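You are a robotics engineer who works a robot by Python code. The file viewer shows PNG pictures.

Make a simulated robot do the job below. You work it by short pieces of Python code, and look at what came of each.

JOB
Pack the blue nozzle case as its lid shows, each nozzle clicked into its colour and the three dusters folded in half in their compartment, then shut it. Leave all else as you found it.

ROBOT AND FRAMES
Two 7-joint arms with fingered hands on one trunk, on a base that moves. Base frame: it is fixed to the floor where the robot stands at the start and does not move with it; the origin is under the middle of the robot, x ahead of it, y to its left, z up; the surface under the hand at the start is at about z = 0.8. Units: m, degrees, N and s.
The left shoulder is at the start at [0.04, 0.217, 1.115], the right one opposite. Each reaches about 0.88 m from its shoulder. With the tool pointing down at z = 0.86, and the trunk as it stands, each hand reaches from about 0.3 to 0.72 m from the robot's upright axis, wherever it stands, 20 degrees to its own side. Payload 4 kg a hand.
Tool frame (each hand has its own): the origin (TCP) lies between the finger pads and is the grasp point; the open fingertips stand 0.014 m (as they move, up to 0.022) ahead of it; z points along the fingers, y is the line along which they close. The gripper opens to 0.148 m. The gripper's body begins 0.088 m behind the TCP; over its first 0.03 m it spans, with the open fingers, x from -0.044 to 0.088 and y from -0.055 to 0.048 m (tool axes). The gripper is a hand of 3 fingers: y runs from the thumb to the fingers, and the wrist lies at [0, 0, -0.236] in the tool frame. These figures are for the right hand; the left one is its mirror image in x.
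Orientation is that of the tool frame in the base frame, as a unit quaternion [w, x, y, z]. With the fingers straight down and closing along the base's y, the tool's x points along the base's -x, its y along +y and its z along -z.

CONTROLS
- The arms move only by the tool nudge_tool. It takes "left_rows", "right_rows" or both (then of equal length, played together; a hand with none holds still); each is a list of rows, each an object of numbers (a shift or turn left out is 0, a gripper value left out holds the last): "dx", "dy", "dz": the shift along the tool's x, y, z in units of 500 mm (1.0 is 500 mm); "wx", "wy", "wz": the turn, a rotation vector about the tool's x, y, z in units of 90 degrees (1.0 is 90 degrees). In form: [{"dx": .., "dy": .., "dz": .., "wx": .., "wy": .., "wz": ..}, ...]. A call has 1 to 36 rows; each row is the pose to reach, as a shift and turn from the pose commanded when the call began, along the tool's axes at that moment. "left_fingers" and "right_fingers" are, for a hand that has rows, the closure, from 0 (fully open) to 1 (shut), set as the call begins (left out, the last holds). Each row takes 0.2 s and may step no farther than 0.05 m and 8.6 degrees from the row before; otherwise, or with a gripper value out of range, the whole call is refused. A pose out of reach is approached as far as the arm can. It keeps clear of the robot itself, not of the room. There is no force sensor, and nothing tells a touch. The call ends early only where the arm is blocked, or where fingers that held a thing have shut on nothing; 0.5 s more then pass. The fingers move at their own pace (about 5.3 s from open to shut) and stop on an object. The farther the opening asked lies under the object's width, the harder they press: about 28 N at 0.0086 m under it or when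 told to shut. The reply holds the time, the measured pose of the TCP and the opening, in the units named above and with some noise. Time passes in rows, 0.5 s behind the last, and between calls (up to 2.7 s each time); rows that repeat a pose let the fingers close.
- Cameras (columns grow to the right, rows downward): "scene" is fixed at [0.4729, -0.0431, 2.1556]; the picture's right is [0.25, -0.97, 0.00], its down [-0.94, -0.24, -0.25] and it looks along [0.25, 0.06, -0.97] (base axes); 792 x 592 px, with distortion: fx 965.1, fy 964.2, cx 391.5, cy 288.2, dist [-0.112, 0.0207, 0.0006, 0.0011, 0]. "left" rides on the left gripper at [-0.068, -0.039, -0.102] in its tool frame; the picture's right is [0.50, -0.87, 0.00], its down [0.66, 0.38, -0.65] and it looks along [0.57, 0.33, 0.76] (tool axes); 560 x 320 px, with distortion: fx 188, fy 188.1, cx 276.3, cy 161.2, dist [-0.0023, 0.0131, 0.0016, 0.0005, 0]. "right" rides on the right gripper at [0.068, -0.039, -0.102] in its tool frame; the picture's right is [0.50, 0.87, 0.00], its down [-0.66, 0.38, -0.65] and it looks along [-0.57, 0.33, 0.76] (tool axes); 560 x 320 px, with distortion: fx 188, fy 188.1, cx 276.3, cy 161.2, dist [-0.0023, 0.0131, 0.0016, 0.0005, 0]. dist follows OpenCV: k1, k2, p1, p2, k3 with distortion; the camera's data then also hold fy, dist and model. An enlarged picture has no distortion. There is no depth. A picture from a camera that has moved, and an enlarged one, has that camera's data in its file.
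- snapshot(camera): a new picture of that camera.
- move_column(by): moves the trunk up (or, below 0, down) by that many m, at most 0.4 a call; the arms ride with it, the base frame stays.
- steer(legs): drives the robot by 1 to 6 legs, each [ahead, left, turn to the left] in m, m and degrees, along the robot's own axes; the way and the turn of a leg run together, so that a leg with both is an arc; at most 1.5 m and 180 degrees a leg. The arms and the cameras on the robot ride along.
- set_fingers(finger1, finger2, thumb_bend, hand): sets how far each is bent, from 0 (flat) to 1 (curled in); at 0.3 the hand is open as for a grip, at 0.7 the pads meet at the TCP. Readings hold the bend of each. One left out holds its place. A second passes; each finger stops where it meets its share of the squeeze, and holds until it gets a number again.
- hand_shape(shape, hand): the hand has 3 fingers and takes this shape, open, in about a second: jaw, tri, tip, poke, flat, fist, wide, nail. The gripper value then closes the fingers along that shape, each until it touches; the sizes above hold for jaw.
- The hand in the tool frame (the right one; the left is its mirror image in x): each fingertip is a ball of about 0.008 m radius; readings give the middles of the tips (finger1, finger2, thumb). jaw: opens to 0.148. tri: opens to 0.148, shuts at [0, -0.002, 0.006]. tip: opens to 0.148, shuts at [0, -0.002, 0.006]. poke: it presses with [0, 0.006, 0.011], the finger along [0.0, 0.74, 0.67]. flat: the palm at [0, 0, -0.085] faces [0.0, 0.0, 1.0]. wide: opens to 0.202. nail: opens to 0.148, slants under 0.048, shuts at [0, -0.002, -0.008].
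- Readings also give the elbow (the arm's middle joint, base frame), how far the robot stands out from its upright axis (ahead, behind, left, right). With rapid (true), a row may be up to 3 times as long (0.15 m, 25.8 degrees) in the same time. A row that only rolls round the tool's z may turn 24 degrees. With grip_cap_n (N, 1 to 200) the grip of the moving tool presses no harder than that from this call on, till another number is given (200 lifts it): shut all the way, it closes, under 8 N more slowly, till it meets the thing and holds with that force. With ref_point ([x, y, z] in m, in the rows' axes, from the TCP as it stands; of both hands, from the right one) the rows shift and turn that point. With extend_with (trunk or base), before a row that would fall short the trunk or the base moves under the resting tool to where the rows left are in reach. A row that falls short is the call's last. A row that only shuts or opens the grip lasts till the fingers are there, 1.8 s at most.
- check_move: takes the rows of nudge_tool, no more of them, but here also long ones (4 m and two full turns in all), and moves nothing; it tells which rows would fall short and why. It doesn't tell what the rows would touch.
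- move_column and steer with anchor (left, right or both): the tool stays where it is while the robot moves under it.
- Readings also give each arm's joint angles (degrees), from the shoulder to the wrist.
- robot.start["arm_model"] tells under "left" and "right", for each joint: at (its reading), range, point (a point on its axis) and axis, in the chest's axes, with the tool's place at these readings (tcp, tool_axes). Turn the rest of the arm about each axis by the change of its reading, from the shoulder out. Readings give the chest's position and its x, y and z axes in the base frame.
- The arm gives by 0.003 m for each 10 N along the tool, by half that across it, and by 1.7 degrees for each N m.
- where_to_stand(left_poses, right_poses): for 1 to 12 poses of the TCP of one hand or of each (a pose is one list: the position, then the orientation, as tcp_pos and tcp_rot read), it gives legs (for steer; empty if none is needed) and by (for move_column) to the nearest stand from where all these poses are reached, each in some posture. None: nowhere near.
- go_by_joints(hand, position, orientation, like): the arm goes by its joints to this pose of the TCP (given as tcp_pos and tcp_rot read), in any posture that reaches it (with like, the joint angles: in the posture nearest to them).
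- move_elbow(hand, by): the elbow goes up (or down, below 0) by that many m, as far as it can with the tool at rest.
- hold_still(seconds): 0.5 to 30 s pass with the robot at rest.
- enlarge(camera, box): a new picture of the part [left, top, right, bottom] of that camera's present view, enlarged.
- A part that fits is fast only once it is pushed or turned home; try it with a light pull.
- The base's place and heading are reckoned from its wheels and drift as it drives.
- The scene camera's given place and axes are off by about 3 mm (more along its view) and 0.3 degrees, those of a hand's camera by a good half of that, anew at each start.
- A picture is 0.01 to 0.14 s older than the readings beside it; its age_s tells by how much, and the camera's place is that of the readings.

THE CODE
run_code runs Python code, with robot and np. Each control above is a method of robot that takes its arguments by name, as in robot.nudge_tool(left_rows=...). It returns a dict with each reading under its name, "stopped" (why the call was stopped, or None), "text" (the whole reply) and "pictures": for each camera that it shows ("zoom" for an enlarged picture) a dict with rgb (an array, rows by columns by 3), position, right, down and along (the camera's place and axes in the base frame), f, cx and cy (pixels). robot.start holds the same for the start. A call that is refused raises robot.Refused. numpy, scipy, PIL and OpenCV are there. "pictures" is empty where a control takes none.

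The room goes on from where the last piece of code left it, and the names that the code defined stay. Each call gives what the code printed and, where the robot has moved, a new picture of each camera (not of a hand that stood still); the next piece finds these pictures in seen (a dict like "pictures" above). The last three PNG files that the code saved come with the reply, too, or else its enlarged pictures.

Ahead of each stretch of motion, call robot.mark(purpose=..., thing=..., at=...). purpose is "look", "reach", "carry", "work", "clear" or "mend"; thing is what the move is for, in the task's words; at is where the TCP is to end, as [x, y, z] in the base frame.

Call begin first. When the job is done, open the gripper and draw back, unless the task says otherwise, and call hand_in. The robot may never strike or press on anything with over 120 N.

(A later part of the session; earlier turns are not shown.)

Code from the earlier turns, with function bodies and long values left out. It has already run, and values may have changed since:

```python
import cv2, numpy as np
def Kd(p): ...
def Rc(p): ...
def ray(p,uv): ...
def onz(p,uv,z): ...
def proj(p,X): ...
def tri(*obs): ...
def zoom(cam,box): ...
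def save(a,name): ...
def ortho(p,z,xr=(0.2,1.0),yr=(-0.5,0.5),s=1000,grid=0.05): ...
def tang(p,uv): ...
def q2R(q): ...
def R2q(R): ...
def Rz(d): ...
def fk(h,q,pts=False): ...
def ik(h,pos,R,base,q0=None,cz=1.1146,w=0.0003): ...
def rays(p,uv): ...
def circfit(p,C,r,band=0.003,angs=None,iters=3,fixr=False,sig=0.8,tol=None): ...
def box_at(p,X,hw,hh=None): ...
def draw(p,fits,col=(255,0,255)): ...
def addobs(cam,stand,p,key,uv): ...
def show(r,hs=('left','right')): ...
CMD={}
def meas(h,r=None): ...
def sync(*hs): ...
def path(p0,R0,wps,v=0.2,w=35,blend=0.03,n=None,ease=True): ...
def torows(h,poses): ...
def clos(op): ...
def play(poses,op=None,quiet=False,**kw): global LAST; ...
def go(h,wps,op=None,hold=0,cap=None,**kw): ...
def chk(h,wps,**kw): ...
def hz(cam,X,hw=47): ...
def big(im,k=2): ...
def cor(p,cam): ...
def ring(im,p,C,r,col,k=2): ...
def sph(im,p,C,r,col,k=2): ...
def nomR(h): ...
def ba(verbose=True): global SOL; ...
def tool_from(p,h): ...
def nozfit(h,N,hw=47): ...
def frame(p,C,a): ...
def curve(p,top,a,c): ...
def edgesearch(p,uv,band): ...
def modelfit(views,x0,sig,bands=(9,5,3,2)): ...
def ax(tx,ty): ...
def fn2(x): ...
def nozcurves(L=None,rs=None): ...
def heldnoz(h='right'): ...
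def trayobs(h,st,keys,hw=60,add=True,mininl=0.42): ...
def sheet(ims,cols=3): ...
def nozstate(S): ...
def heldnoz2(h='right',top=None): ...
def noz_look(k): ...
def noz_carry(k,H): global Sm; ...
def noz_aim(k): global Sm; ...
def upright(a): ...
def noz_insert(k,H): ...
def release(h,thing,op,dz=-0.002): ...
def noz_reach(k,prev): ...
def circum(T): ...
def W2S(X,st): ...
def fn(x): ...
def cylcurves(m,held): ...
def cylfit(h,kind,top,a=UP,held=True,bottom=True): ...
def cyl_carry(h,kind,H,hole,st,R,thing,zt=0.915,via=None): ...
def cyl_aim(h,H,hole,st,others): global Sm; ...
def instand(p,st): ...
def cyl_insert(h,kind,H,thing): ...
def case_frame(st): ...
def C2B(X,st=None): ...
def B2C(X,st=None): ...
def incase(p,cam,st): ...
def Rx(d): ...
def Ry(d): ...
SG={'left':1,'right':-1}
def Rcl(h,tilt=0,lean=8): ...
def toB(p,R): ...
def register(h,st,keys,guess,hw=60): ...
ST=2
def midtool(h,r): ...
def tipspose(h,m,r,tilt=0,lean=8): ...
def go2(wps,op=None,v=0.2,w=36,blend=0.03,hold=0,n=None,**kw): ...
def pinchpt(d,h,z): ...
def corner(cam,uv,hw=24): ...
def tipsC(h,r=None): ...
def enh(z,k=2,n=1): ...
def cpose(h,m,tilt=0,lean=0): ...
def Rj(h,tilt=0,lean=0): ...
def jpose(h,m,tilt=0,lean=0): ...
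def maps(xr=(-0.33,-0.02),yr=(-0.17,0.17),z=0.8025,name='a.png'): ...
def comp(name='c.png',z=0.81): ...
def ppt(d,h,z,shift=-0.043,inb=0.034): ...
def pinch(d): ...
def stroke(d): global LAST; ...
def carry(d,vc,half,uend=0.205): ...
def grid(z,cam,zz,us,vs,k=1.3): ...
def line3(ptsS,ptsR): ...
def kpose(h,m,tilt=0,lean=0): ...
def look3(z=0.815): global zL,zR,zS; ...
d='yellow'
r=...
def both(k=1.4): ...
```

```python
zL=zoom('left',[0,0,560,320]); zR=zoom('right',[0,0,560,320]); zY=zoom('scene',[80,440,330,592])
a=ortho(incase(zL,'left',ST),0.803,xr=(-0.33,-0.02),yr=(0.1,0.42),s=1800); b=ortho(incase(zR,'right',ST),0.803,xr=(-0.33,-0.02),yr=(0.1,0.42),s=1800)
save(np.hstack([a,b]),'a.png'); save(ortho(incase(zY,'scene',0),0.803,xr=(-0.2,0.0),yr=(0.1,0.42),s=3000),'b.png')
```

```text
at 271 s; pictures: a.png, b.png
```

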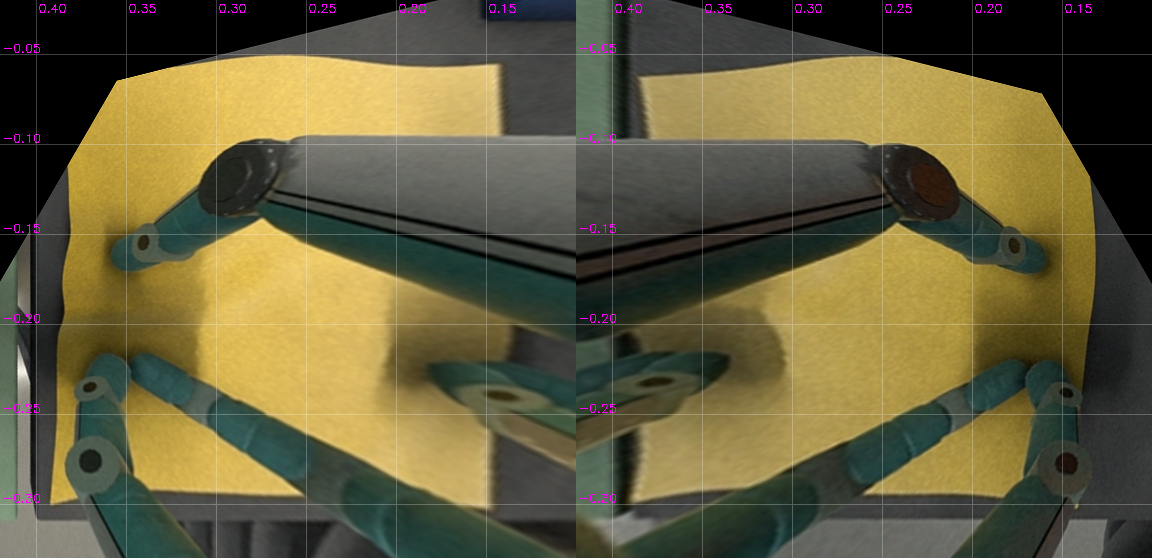

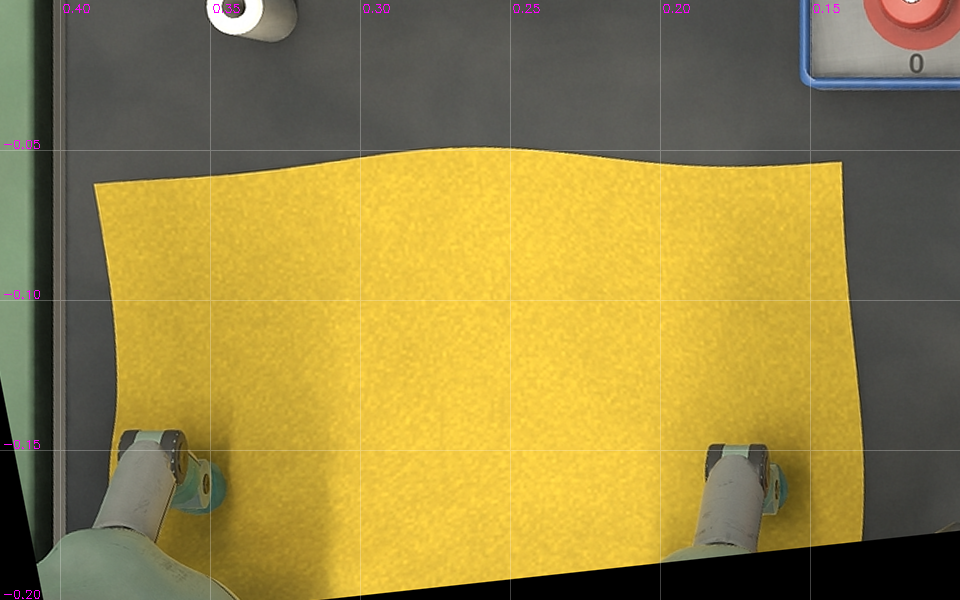

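```python
PP={'left':np.array([-0.2050,0.352]),'right':np.array([-0.2075,0.166])}; TI={'left':-1.5,'right':-1.9}
r=play({h:[jpose(h,ppt(d,h,0.813),-0.6),jpose(h,np.r_[PP[h]-[0.004,0],0.817],-1.0),jpose(h,np.r_[PP[h],0.815],TI[h])] for h in SG},quiet=True)
r=robot.set_fingers(thumb_bend=0.41,hand='right'); LAST=r
r=play({h:[jpose(h,np.r_[PP[h],z_],TI[h]) for z_ in (0.811,0.8076)] for h in SG})
for h in SG: print(h,tipsC(h))
for h in SG:
    r=robot.set_fingers(thumb_bend={'left':0.57,'right':0.55}[h],hand=h); LAST=r; print(h,r[h+'_bend'],r[h+'_opening'],r['stopped']); print(tipsC(h))
zL,zR=both()
zY=zoom('scene',[80,440,330,592]); save(ortho(incase(zY,'scene',0),0.803,xr=(-0.2,0.0),yr=(0.1,0.42),s=3000),'b.png')
```

```text
left t 273.4 rows 2 at [0.304  0.303  0.8164] err mm [-0.2  0.6  2.8] deg [ 0.06 -0.44  0.1 ] open 0.0449 q [  83.   72.  -94.  123. -128.  100.   22.] chest z 1.1162
right t 273.4 rows 2 at [0.3267 0.1178 0.8155] err mm [-1.  -0.1  1.9] deg [ 0.25 -0.5  -0.15] open 0.0516 q [  80.  -12.  -90.   87. -135.  110.   63.] chest z 1.1162
left [[-0.2096  0.3618  0.811 ]
 [-0.2097  0.3431  0.8108]
 [-0.1509  0.3526  0.8092]]
right [[-0.2127  0.1574  0.81  ]
 [-0.2117  0.1749  0.81  ]
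 [-0.1472  0.1659  0.8079]]
left [0.69, 0.69, 0.54] 0.031 None
[[-0.2065  0.3607  0.8114]
 [-0.2068  0.3426  0.8113]
 [-0.1621  0.3525  0.8092]]
right [0.69, 0.69, 0.52] 0.0324 None
[[-0.2099  0.1573  0.8105]
 [-0.2106  0.1749  0.8105]
 [-0.1638  0.1652  0.8084]]
at 275 s; pictures: scene, right, left, a.png, b.png
```

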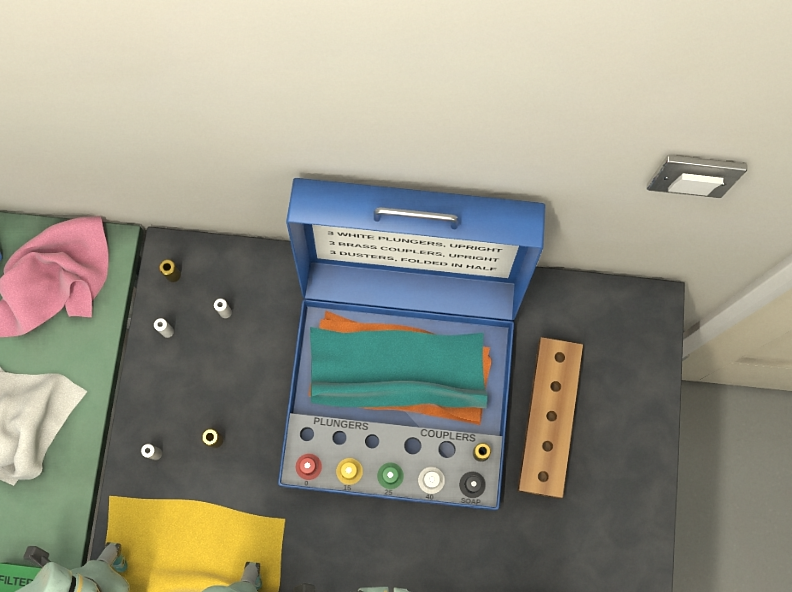

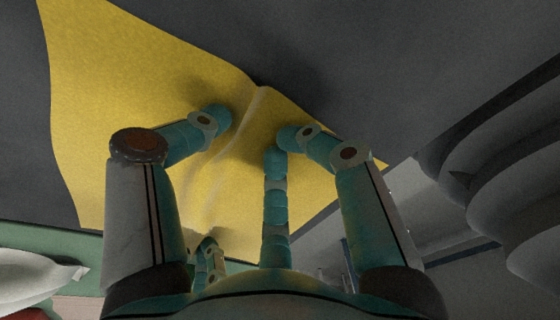

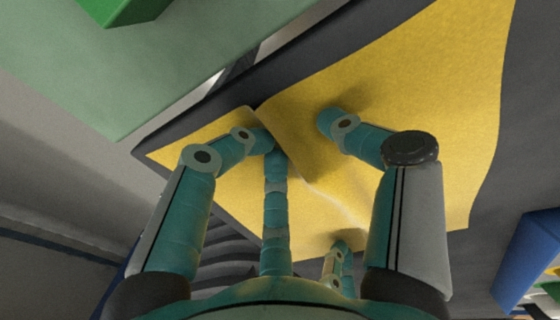

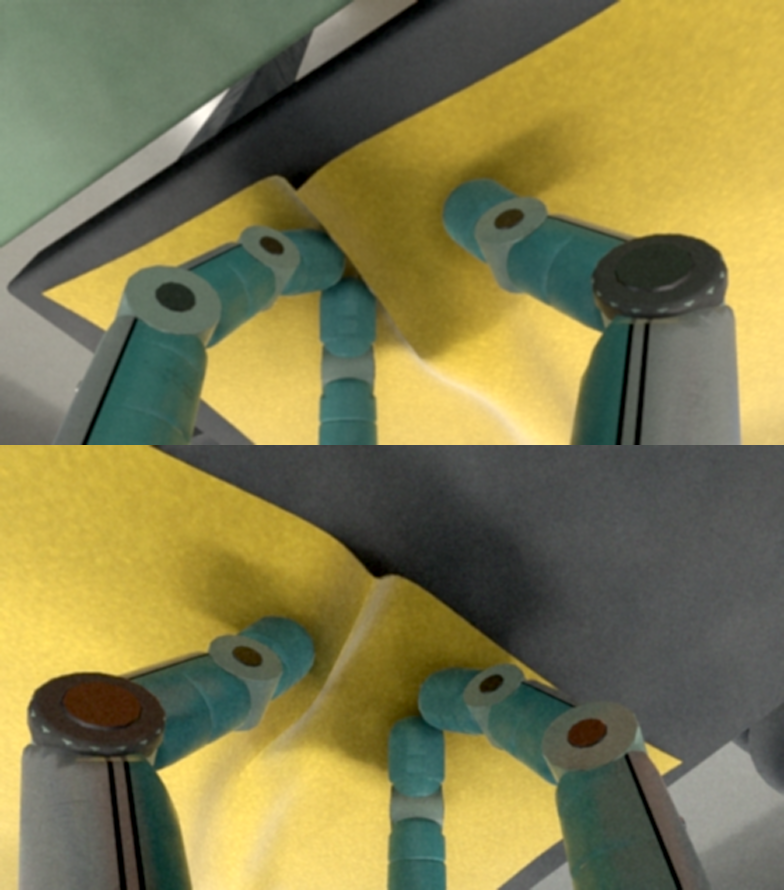

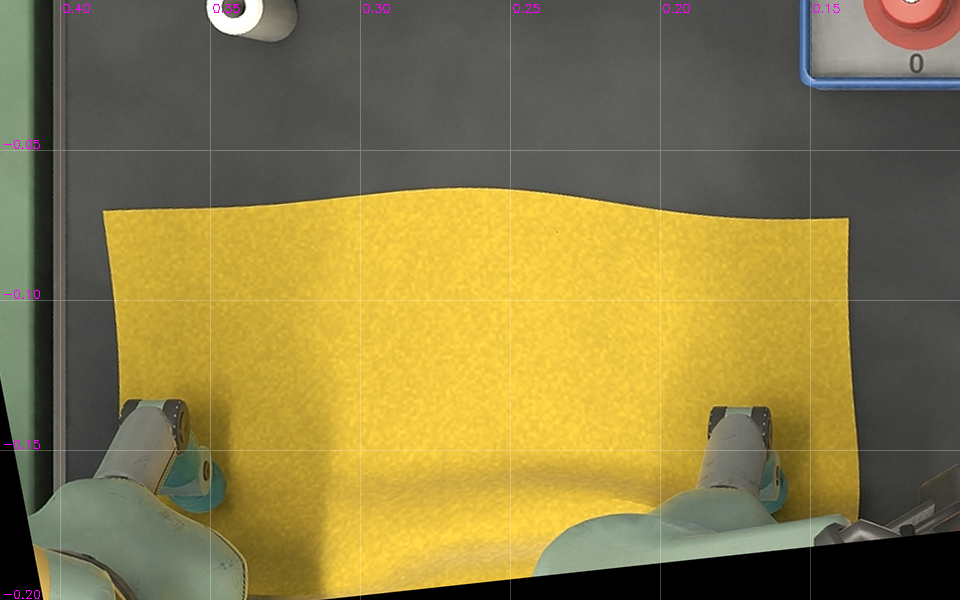

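```python
r=play({h:[jpose(h,np.r_[PP[h],0.8080],TI[h]+0.9)] for h in SG},quiet=True)
for h in SG:
    r=robot.set_fingers(thumb_bend=0.645,hand=h); LAST=r; print(h,r[h+'_bend'],r[h+'_opening'],r['stopped']); print(tipsC(h))
zL,zR=both()
zY=zoom('scene',[80,440,330,592]); save(ortho(incase(zY,'scene',0),0.803,xr=(-0.2,0.0),yr=(0.1,0.42),s=3000),'b.png')
```

```text
left [0.69, 0.69, 0.63] 0.0154 None
[[-0.2061  0.3596  0.811 ]
 [-0.2067  0.343   0.8111]
 [-0.1775  0.3521  0.8099]]
right [0.69, 0.69, 0.63] 0.0142 None
[[-0.2105  0.1569  0.8105]
 [-0.2102  0.1749  0.81  ]
 [-0.1835  0.1659  0.8091]]
at 278 s; pictures: scene, right, left, a.png, b.png
```

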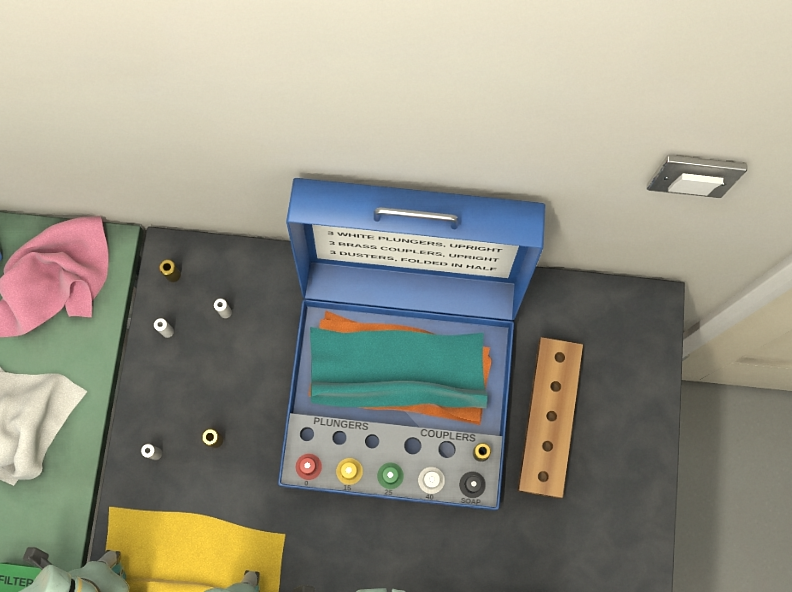

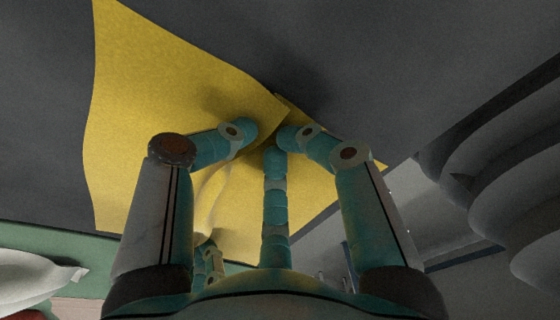

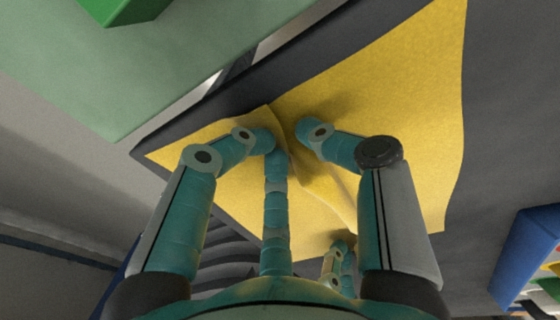

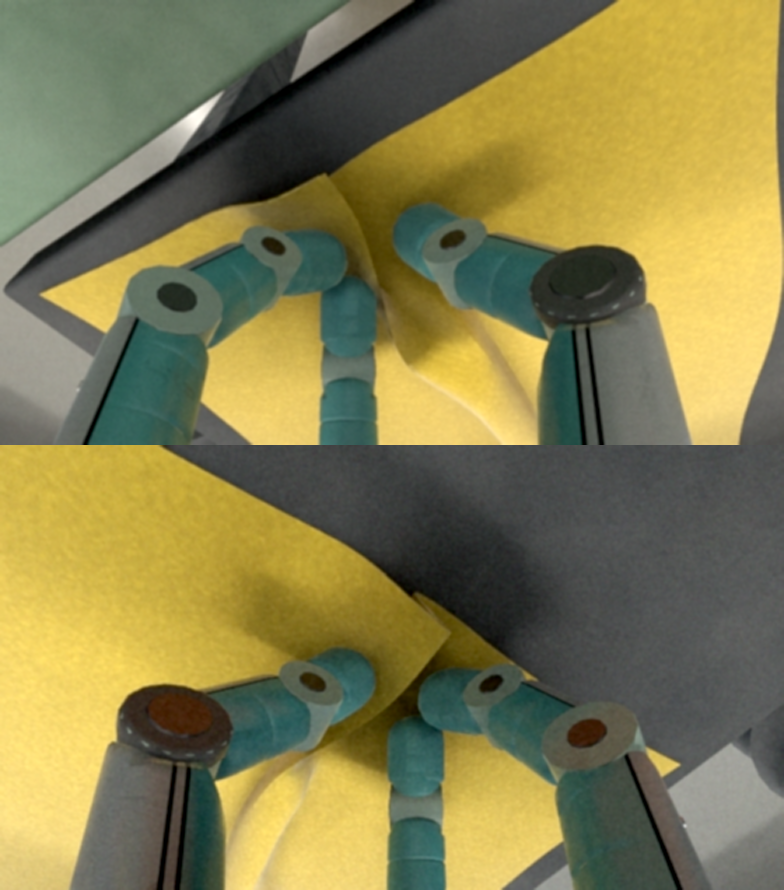

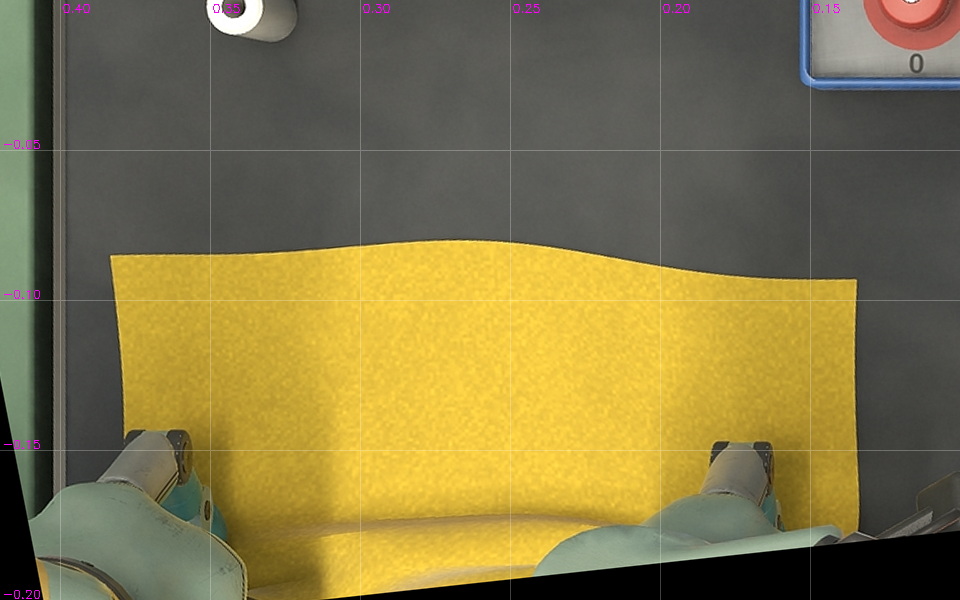

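```python
r=play({h:[jpose(h,np.r_[PP[h],0.8085],0.3)] for h in SG},quiet=True)
for h in SG:
    r=robot.set_fingers(thumb_bend=0.76,hand=h); LAST=r; print(h,r[h+'_bend'],r[h+'_opening'],r['stopped']); print(tipsC(h))
zL,zR=both()
```

```text
left [0.68, 0.68, 0.69] 0.0025 None
[[-0.2133  0.36    0.8107]
 [-0.2112  0.3436  0.8117]
 [-0.1969  0.3528  0.8118]]
right [0.69, 0.69, 0.71] 0.0 None
[[-0.2125  0.1578  0.8102]
 [-0.2118  0.1736  0.8099]
 [-0.2036  0.1657  0.8129]]
at 280 s; pictures: scene, right, left, a.png
```

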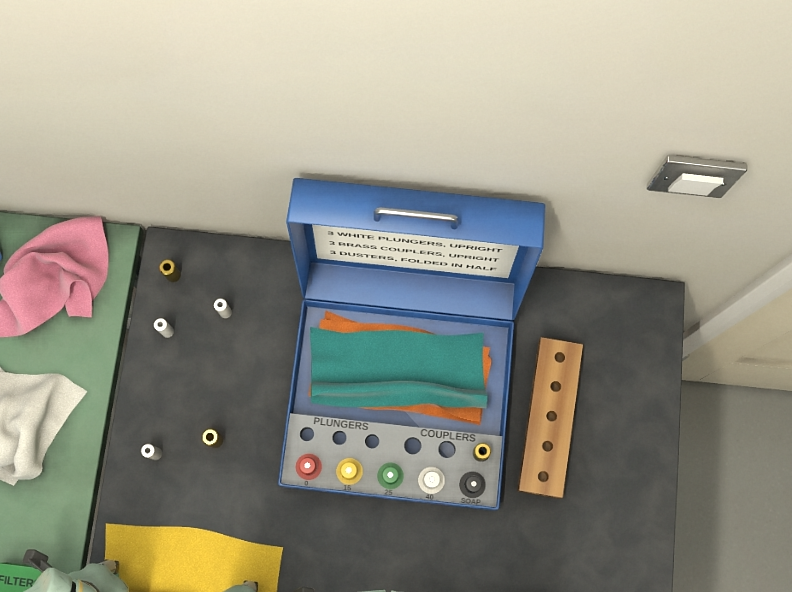

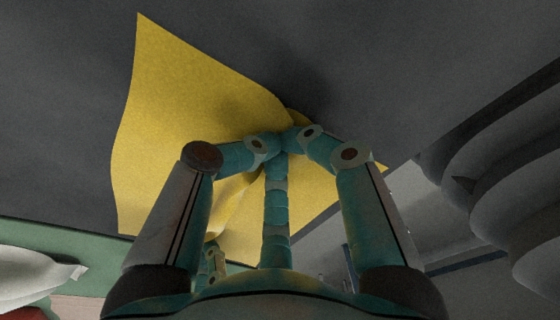

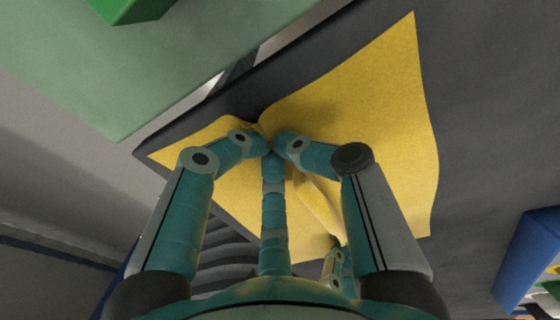

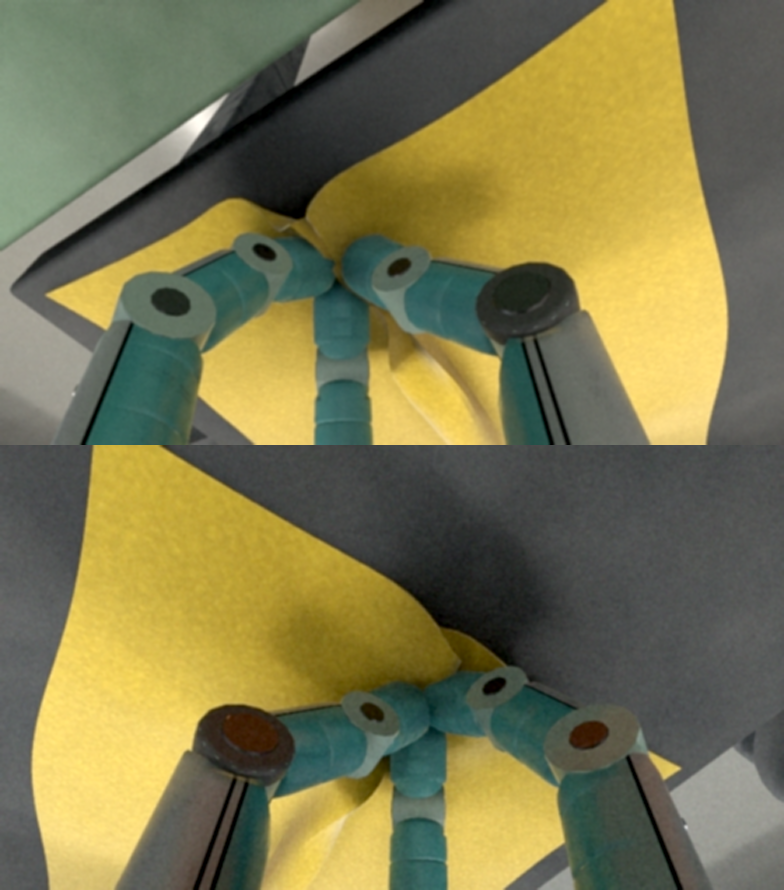

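```python
zL=zoom('left',[235,105,325,185]); zR=zoom('right',[230,95,320,185])
save(enh(zL,1.8),'a.png'); save(enh(zR,1.8),'b.png')
zL2=zoom('left',[310,210,370,270]); zR2=zoom('right',[180,210,240,270]); save(np.hstack([enh(zL2,1.0),enh(zR2,1.0)]),'c.png')
for h in SG: print(LAST[h+'_fingertips'])
```

```text
[[-0.0071, 0.0093, 0.0061], [0.0093, 0.0072, 0.0051], [-0.0006, -0.0066, 0.004]]
[[0.008, 0.0057, 0.0054], [-0.0078, 0.005, 0.0056], [0.0002, -0.0033, 0.0027]]
at 280 s; pictures: a.png, b.png, c.png
```

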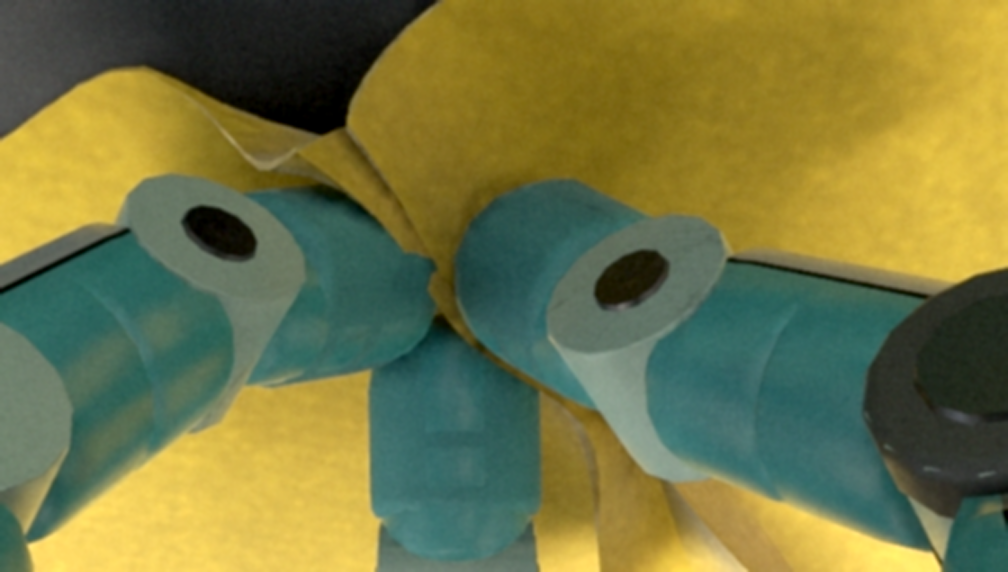

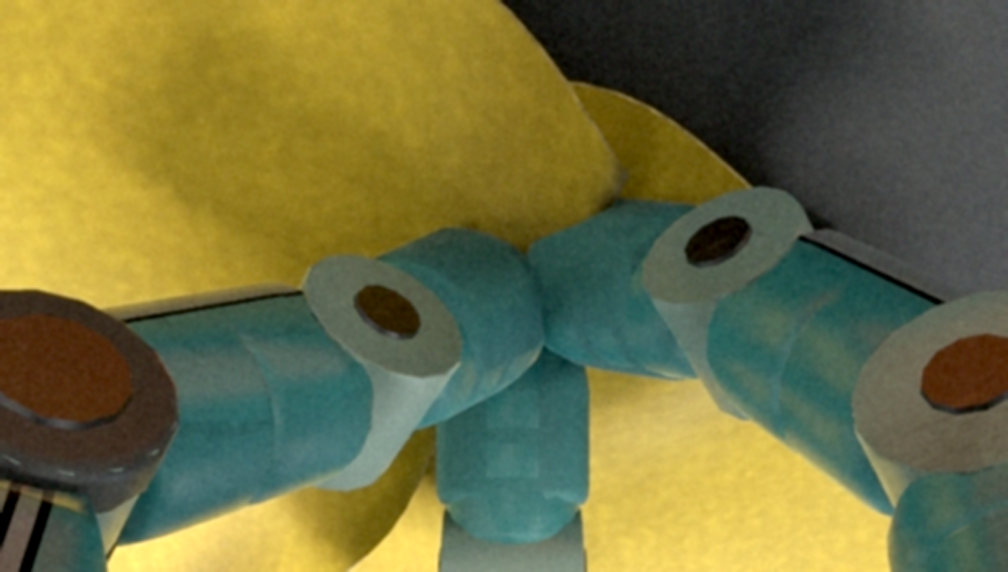

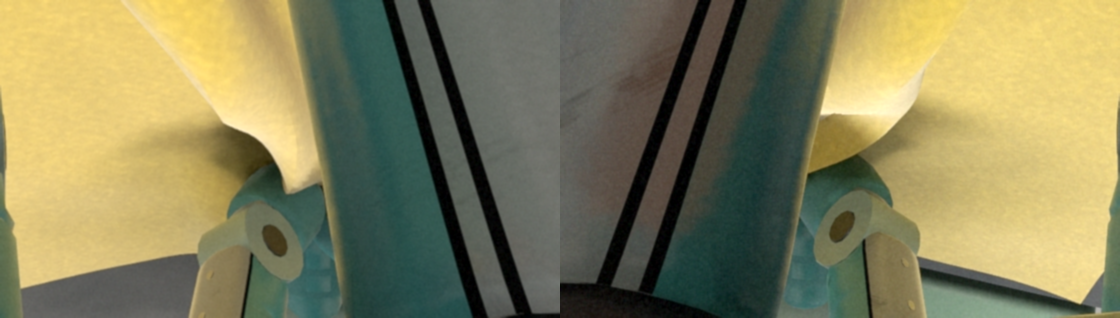

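```python
robot.mark(purpose='mend',thing='yellow duster',at=CMD['right'][0].tolist())
r=play({'right':[jpose('right',np.r_[PP['right'],0.8135],0.3)]})
r=robot.set_fingers(thumb_bend=0.56,hand='right'); LAST=r; print(r['right_bend'],tipsC('right'))
zR=zoom('right',[200,70,330,200]); save(enh(zR,1.8),'b.png')
zL2=zoom('left',[295,195,375,275]); save(enh(zL2,1.5),'c.png')
```

```text
right t 281.1 rows 1 at [0.3265 0.1178 0.8193] err mm [-0.9 -0.1 -0.2] deg [-0.26 -0.12  0.17] open 0.0 q [  79.  -12.  -90.   88. -138.  113.   63.] chest z 1.1171
[0.69, 0.69, 0.57] [[-0.2126  0.1573  0.8132]
 [-0.2135  0.1746  0.813 ]
 [-0.175   0.1658  0.8128]]
at 282 s; pictures: scene, right, b.png, c.png
```

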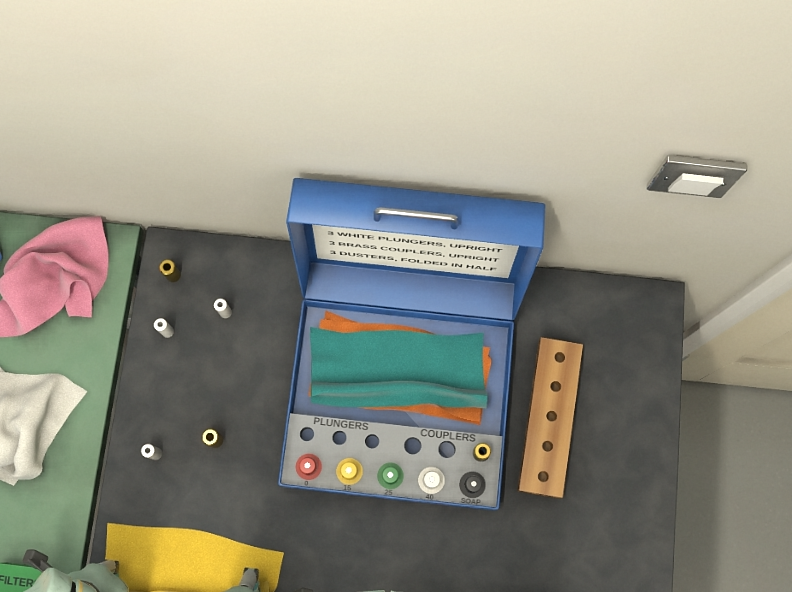

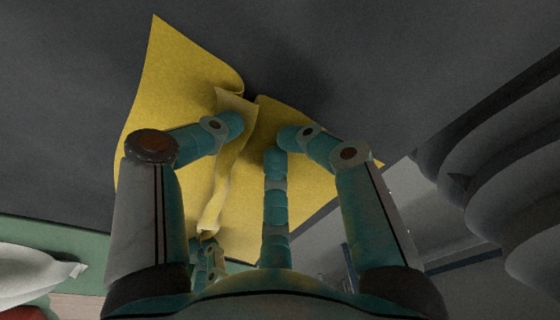

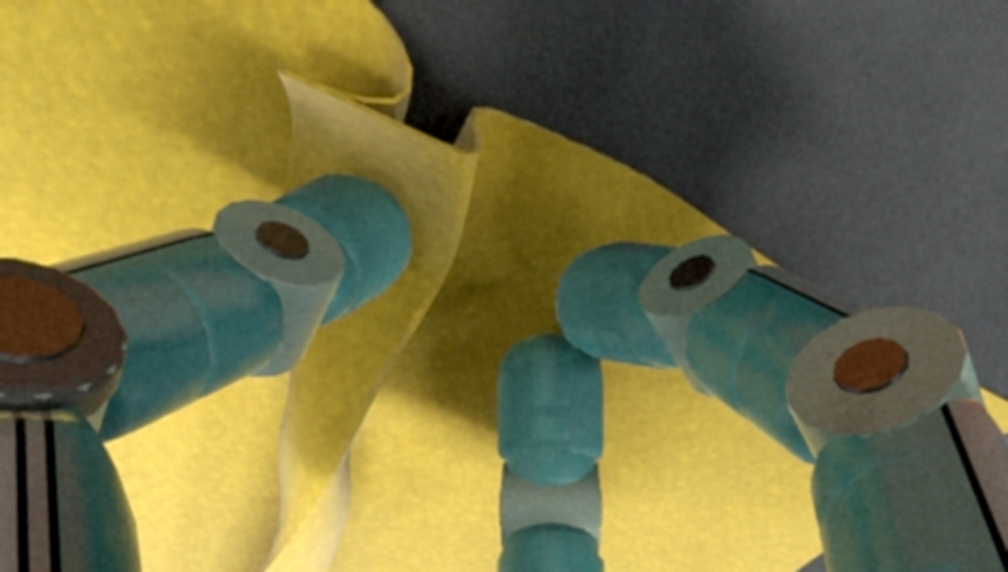

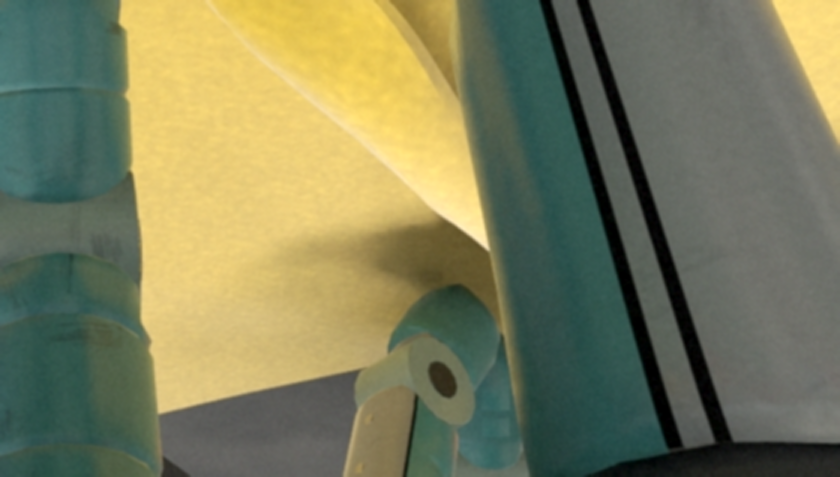

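```python
r=play({'right':[jpose('right',np.r_[PP['right'],0.826],0.3),jpose('right',np.r_[PP['right'],0.836],0.0)]})
r=robot.set_fingers(thumb_bend=0.41,hand='right'); LAST=r; print(r['right_bend'],tipsC('right'))
zR=zoom('right',[170,50,330,230]); save(grid(zR,'right',0.803,[-0.225,-0.2,-0.175,-0.15,-0.125],[0.135,0.166,0.2,0.25],k=2.0),'b.png')
zL2=zoom('left',[285,170,385,270]); save(grid(zL2,'left',0.803,[-0.225,-0.2,-0.175,-0.15,-0.125],[0.135,0.166,0.2,0.25],k=1.5),'c.png')
```

```text
right t 283.1 rows 2 at [0.3263 0.1177 0.8418] err mm [-1.2 -0.2 -0.2] deg [-0.25  0.06  0.18] open 0.025 q [  82.  -12.  -88.   89. -136.  114.   63.] chest z 1.1171
[0.69, 0.69, 0.43] [[-0.2129  0.1573  0.8356]
 [-0.2137  0.1746  0.8355]
 [-0.1474  0.1655  0.8355]]
at 284 s; pictures: scene, right, b.png, c.png
```

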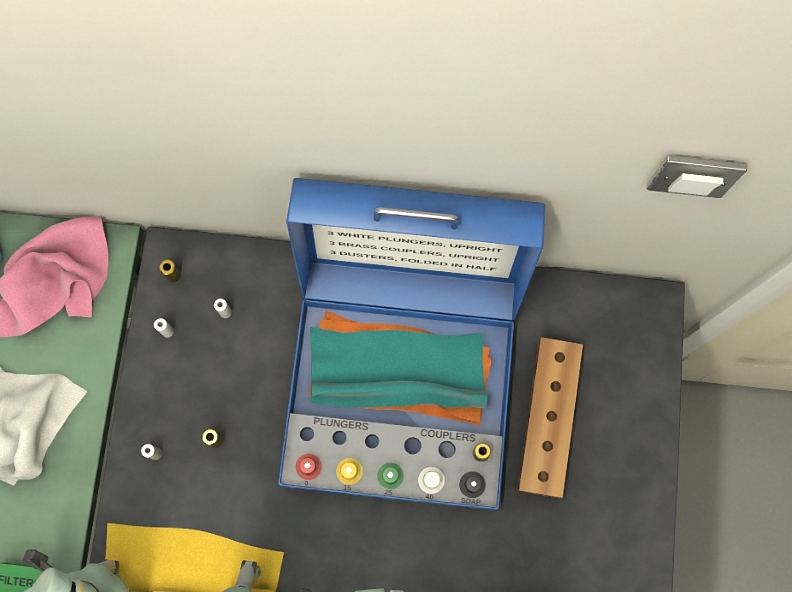

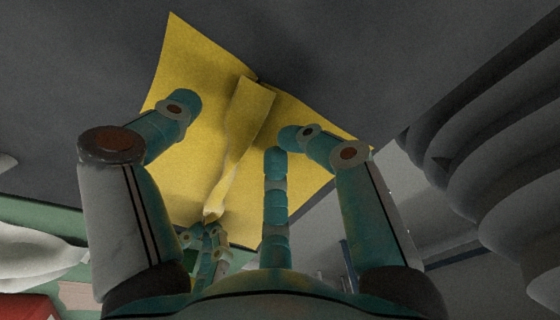

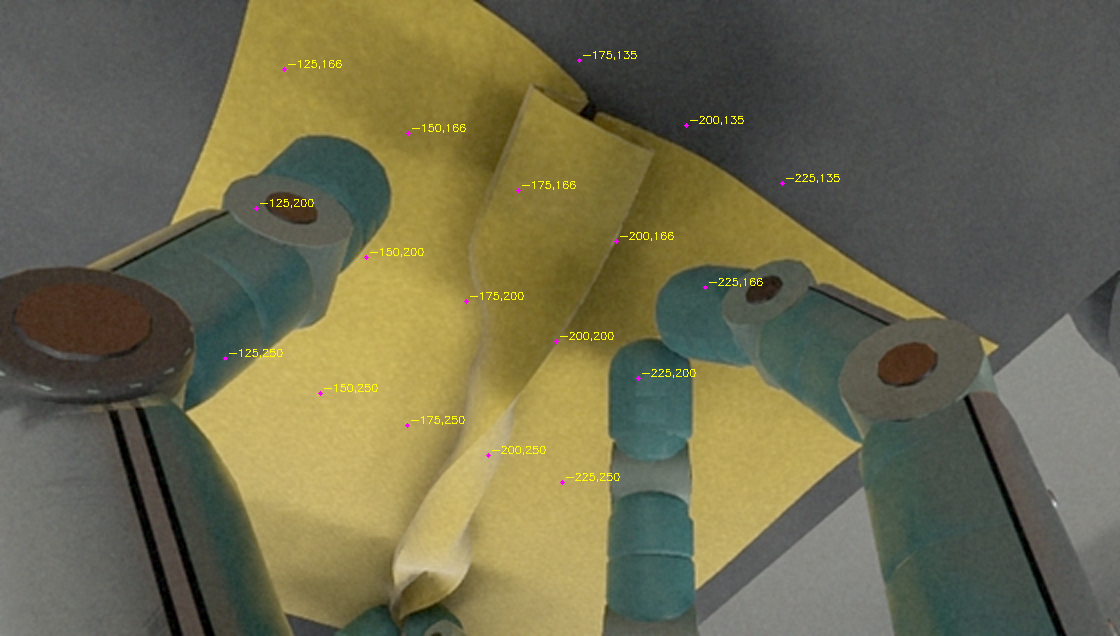

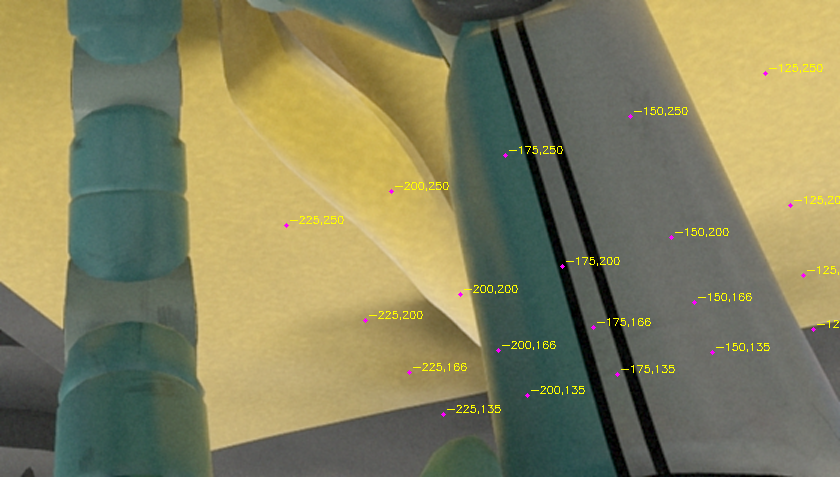

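```python
qR=incase(zR,'right',ST); print('near corner',onz(qR,np.array([997,347])/2,0.803))
TTh=np.array(LAST['right_fingertips'][2]); print(TTh)
def thpose(h,m,tilt,T): R=Rj(h,tilt); return toB(np.array(m)-R@T,R)
r=go('right',[thpose('right',[-0.15,0.166,0.822],-9,TTh),thpose('right',[-0.15,0.166,0.8075],-9,TTh)],v=0.05,blend=0.003)
print(tipsC('right'))
r=go('right',[thpose('right',[-0.111,0.165,0.8075],-9,TTh)],v=0.05)
print(tipsC('right'))
zR=zoom('right',[150,30,390,230]); save(grid(zR,'right',0.803,[-0.3,-0.225,-0.2,-0.175,-0.15,-0.125],[0.135,0.166,0.2,0.25],k=2.0),'b.png')
zY=zoom('scene',[80,440,330,592]); save(ortho(incase(zY,'scene',0),0.803,xr=(-0.2,0.0),yr=(0.1,0.42),s=3000),'c.png')
```

```text
near corner [-0.3023  0.1426  0.803 ]
[ 0.0005 -0.0613  0.0059]
right t 285.3 rows 5 at [0.3245 0.1178 0.8238] err mm [-0.8 -0.3  0.9] deg [-0.07 -0.15  0.21] open 0.0518 q [  79.  -12.  -87.   81. -131.  114.   56.] chest z 1.1171
[[-0.2155  0.1578  0.8186]
 [-0.2163  0.1751  0.8186]
 [-0.1508  0.166   0.8085]]
right t 286.8 rows 6 at [0.3616 0.1222 0.8235] err mm [-2.5 -0.3  0.6] deg [-0.06 -0.3   0.29] open 0.0482 q [  80.  -13.  -88.   73. -128.  112.   49.] chest z 1.1171
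[[-0.1781  0.157   0.8183]
 [-0.179   0.1743  0.8183]
 [-0.1169  0.1655  0.8086]]
at 287 s; pictures: scene, right, b.png, c.png
```

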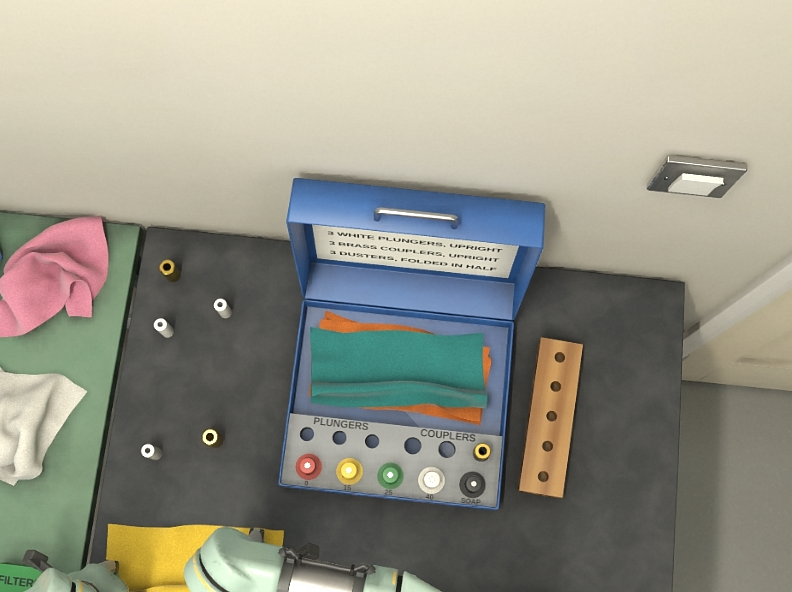

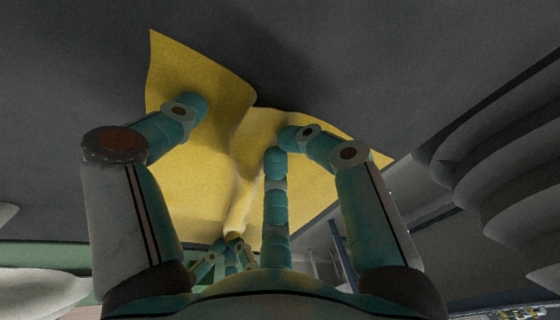

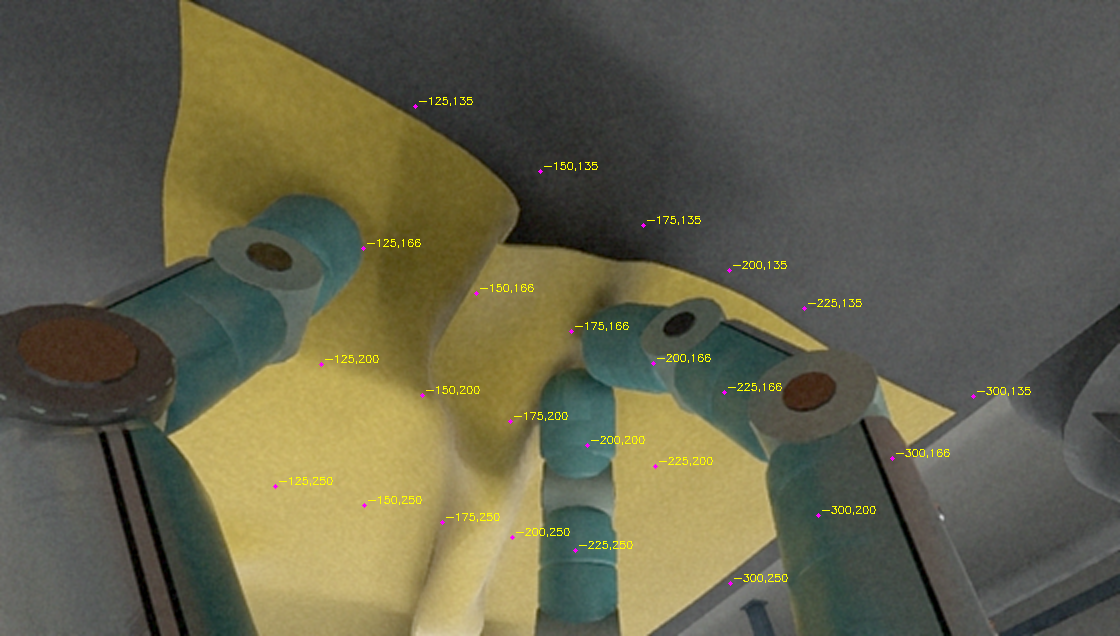

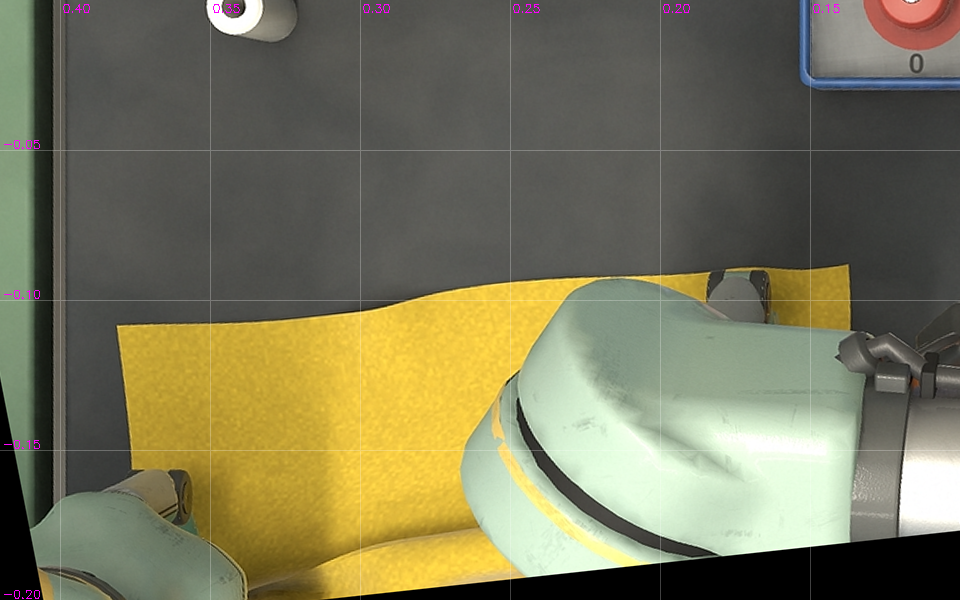

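```python
r=go('right',[thpose('right',[-0.080,0.165,0.8078],-9,TTh)],v=0.05)
print(tipsC('right'))
r=go('right',[thpose('right',[-0.084,0.165,0.832],-7,TTh),jpose('right',[-0.205,0.168,0.84],-1.5)],v=0.1,blend=0.012)
zR=zoom('right',[130,0,390,230]); save(grid(zR,'right',0.803,[-0.3,-0.225,-0.2,-0.175,-0.15,-0.125],[0.135,0.166,0.2,0.25],k=2.0),'b.png')
zY=zoom('scene',[80,440,330,592]); save(ortho(incase(zY,'scene',0),0.803,xr=(-0.2,0.0),yr=(0.1,0.42),s=3000),'c.png')
```

```text
right t 288.3 rows 6 at [0.3935 0.1269 0.8236] err mm [-1.3  0.1  0.4] deg [-0.05 -0.47  0.21] open 0.049 q [  81.  -14.  -89.   64. -127.  111.   42.] chest z 1.1171
[[-0.1459  0.1572  0.8184]
 [-0.1467  0.1745  0.8184]
 [-0.0836  0.1656  0.8084]]
right t 290.1 rows 7 at [0.3285 0.1198 0.8454] err mm [-1.3 -0.4 -0.6] deg [-0.06  0.12  0.18] open 0.0517 q [  83.  -12.  -88.   87. -133.  113.   62.] chest z 1.1171
at 290 s; pictures: scene, right, b.png, c.png
```

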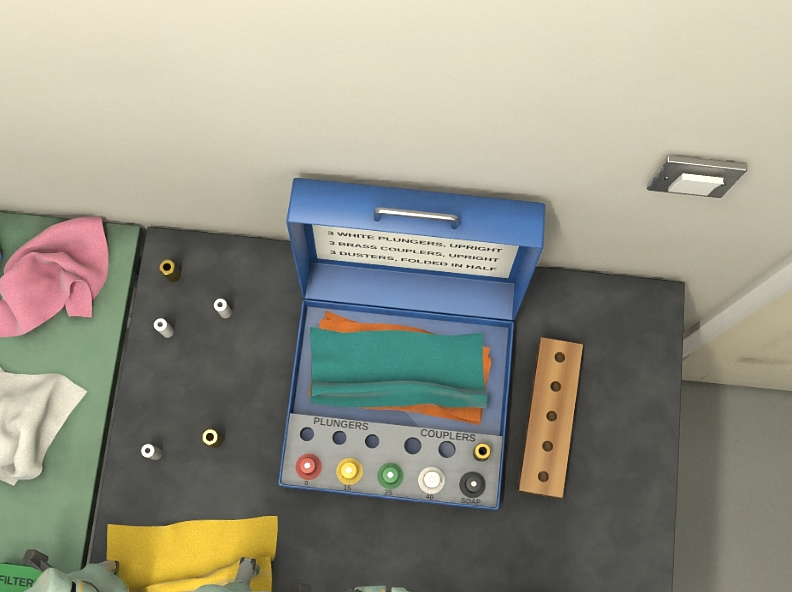

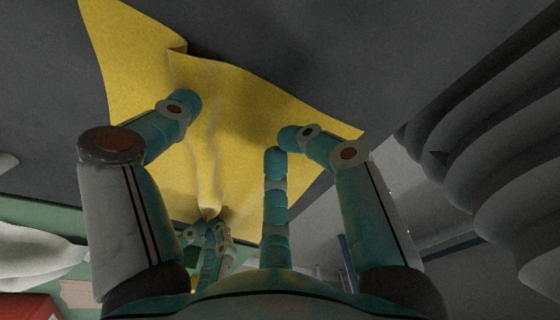

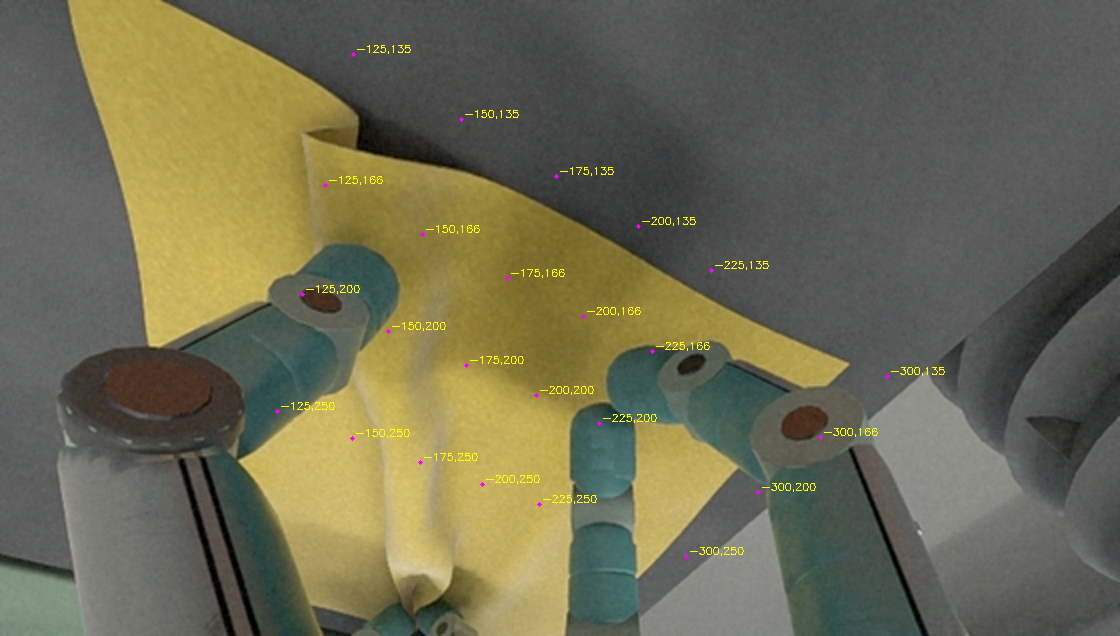

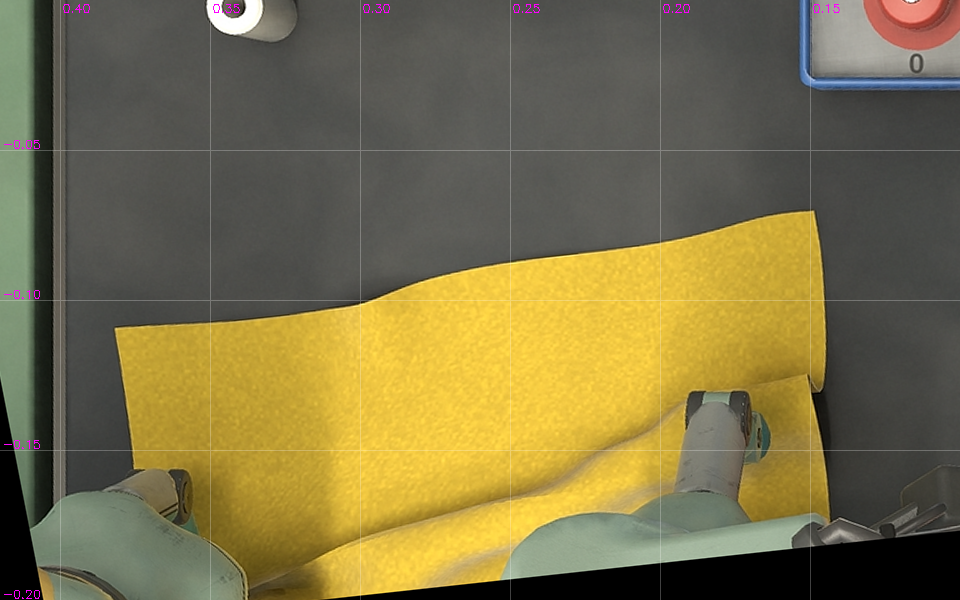

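```python
r=robot.set_fingers(thumb_bend=0.40,hand='right'); LAST=r; print(r['right_fingertips'])
PP['right']=np.array([-0.2005,0.172])
r=go('right',[jpose('right',np.r_[PP['right'],0.825],-1.3),jpose('right',np.r_[PP['right'],0.8076],-1.3)],v=0.05,blend=0.003)
print(tipsC('right'))
r=robot.set_fingers(thumb_bend=0.53,hand='right'); LAST=r; print(r['right_bend'],tipsC('right'))
zR=zoom('right',[180,50,340,210]); save(enh(zR,1.8),'b.png')
zY=zoom('scene',[80,440,330,592]); save(ortho(incase(zY,'scene',0),0.803,xr=(-0.2,0.0),yr=(0.1,0.42),s=3000),'c.png')
```

```text
[[0.0085, 0.0042, 0.0059], [-0.0088, 0.005, 0.006], [0.0, -0.0625, 0.0064]]
right t 292.3 rows 6 at [0.3327 0.125  0.8156] err mm [-1.   0.2  2. ] deg [ 0.1  -0.16  0.17] open 0.0539 q [  79.  -13.  -90.   85. -136.  111.   61.] chest z 1.1155
[[-0.2056  0.1638  0.8098]
 [-0.2065  0.1811  0.8097]
 [-0.1375  0.173   0.8083]]
[0.69, 0.69, 0.51] [[-0.2038  0.164   0.8097]
 [-0.2048  0.1796  0.8093]
 [-0.1554  0.1727  0.8086]]
at 293 s; pictures: scene, right, b.png, c.png
```

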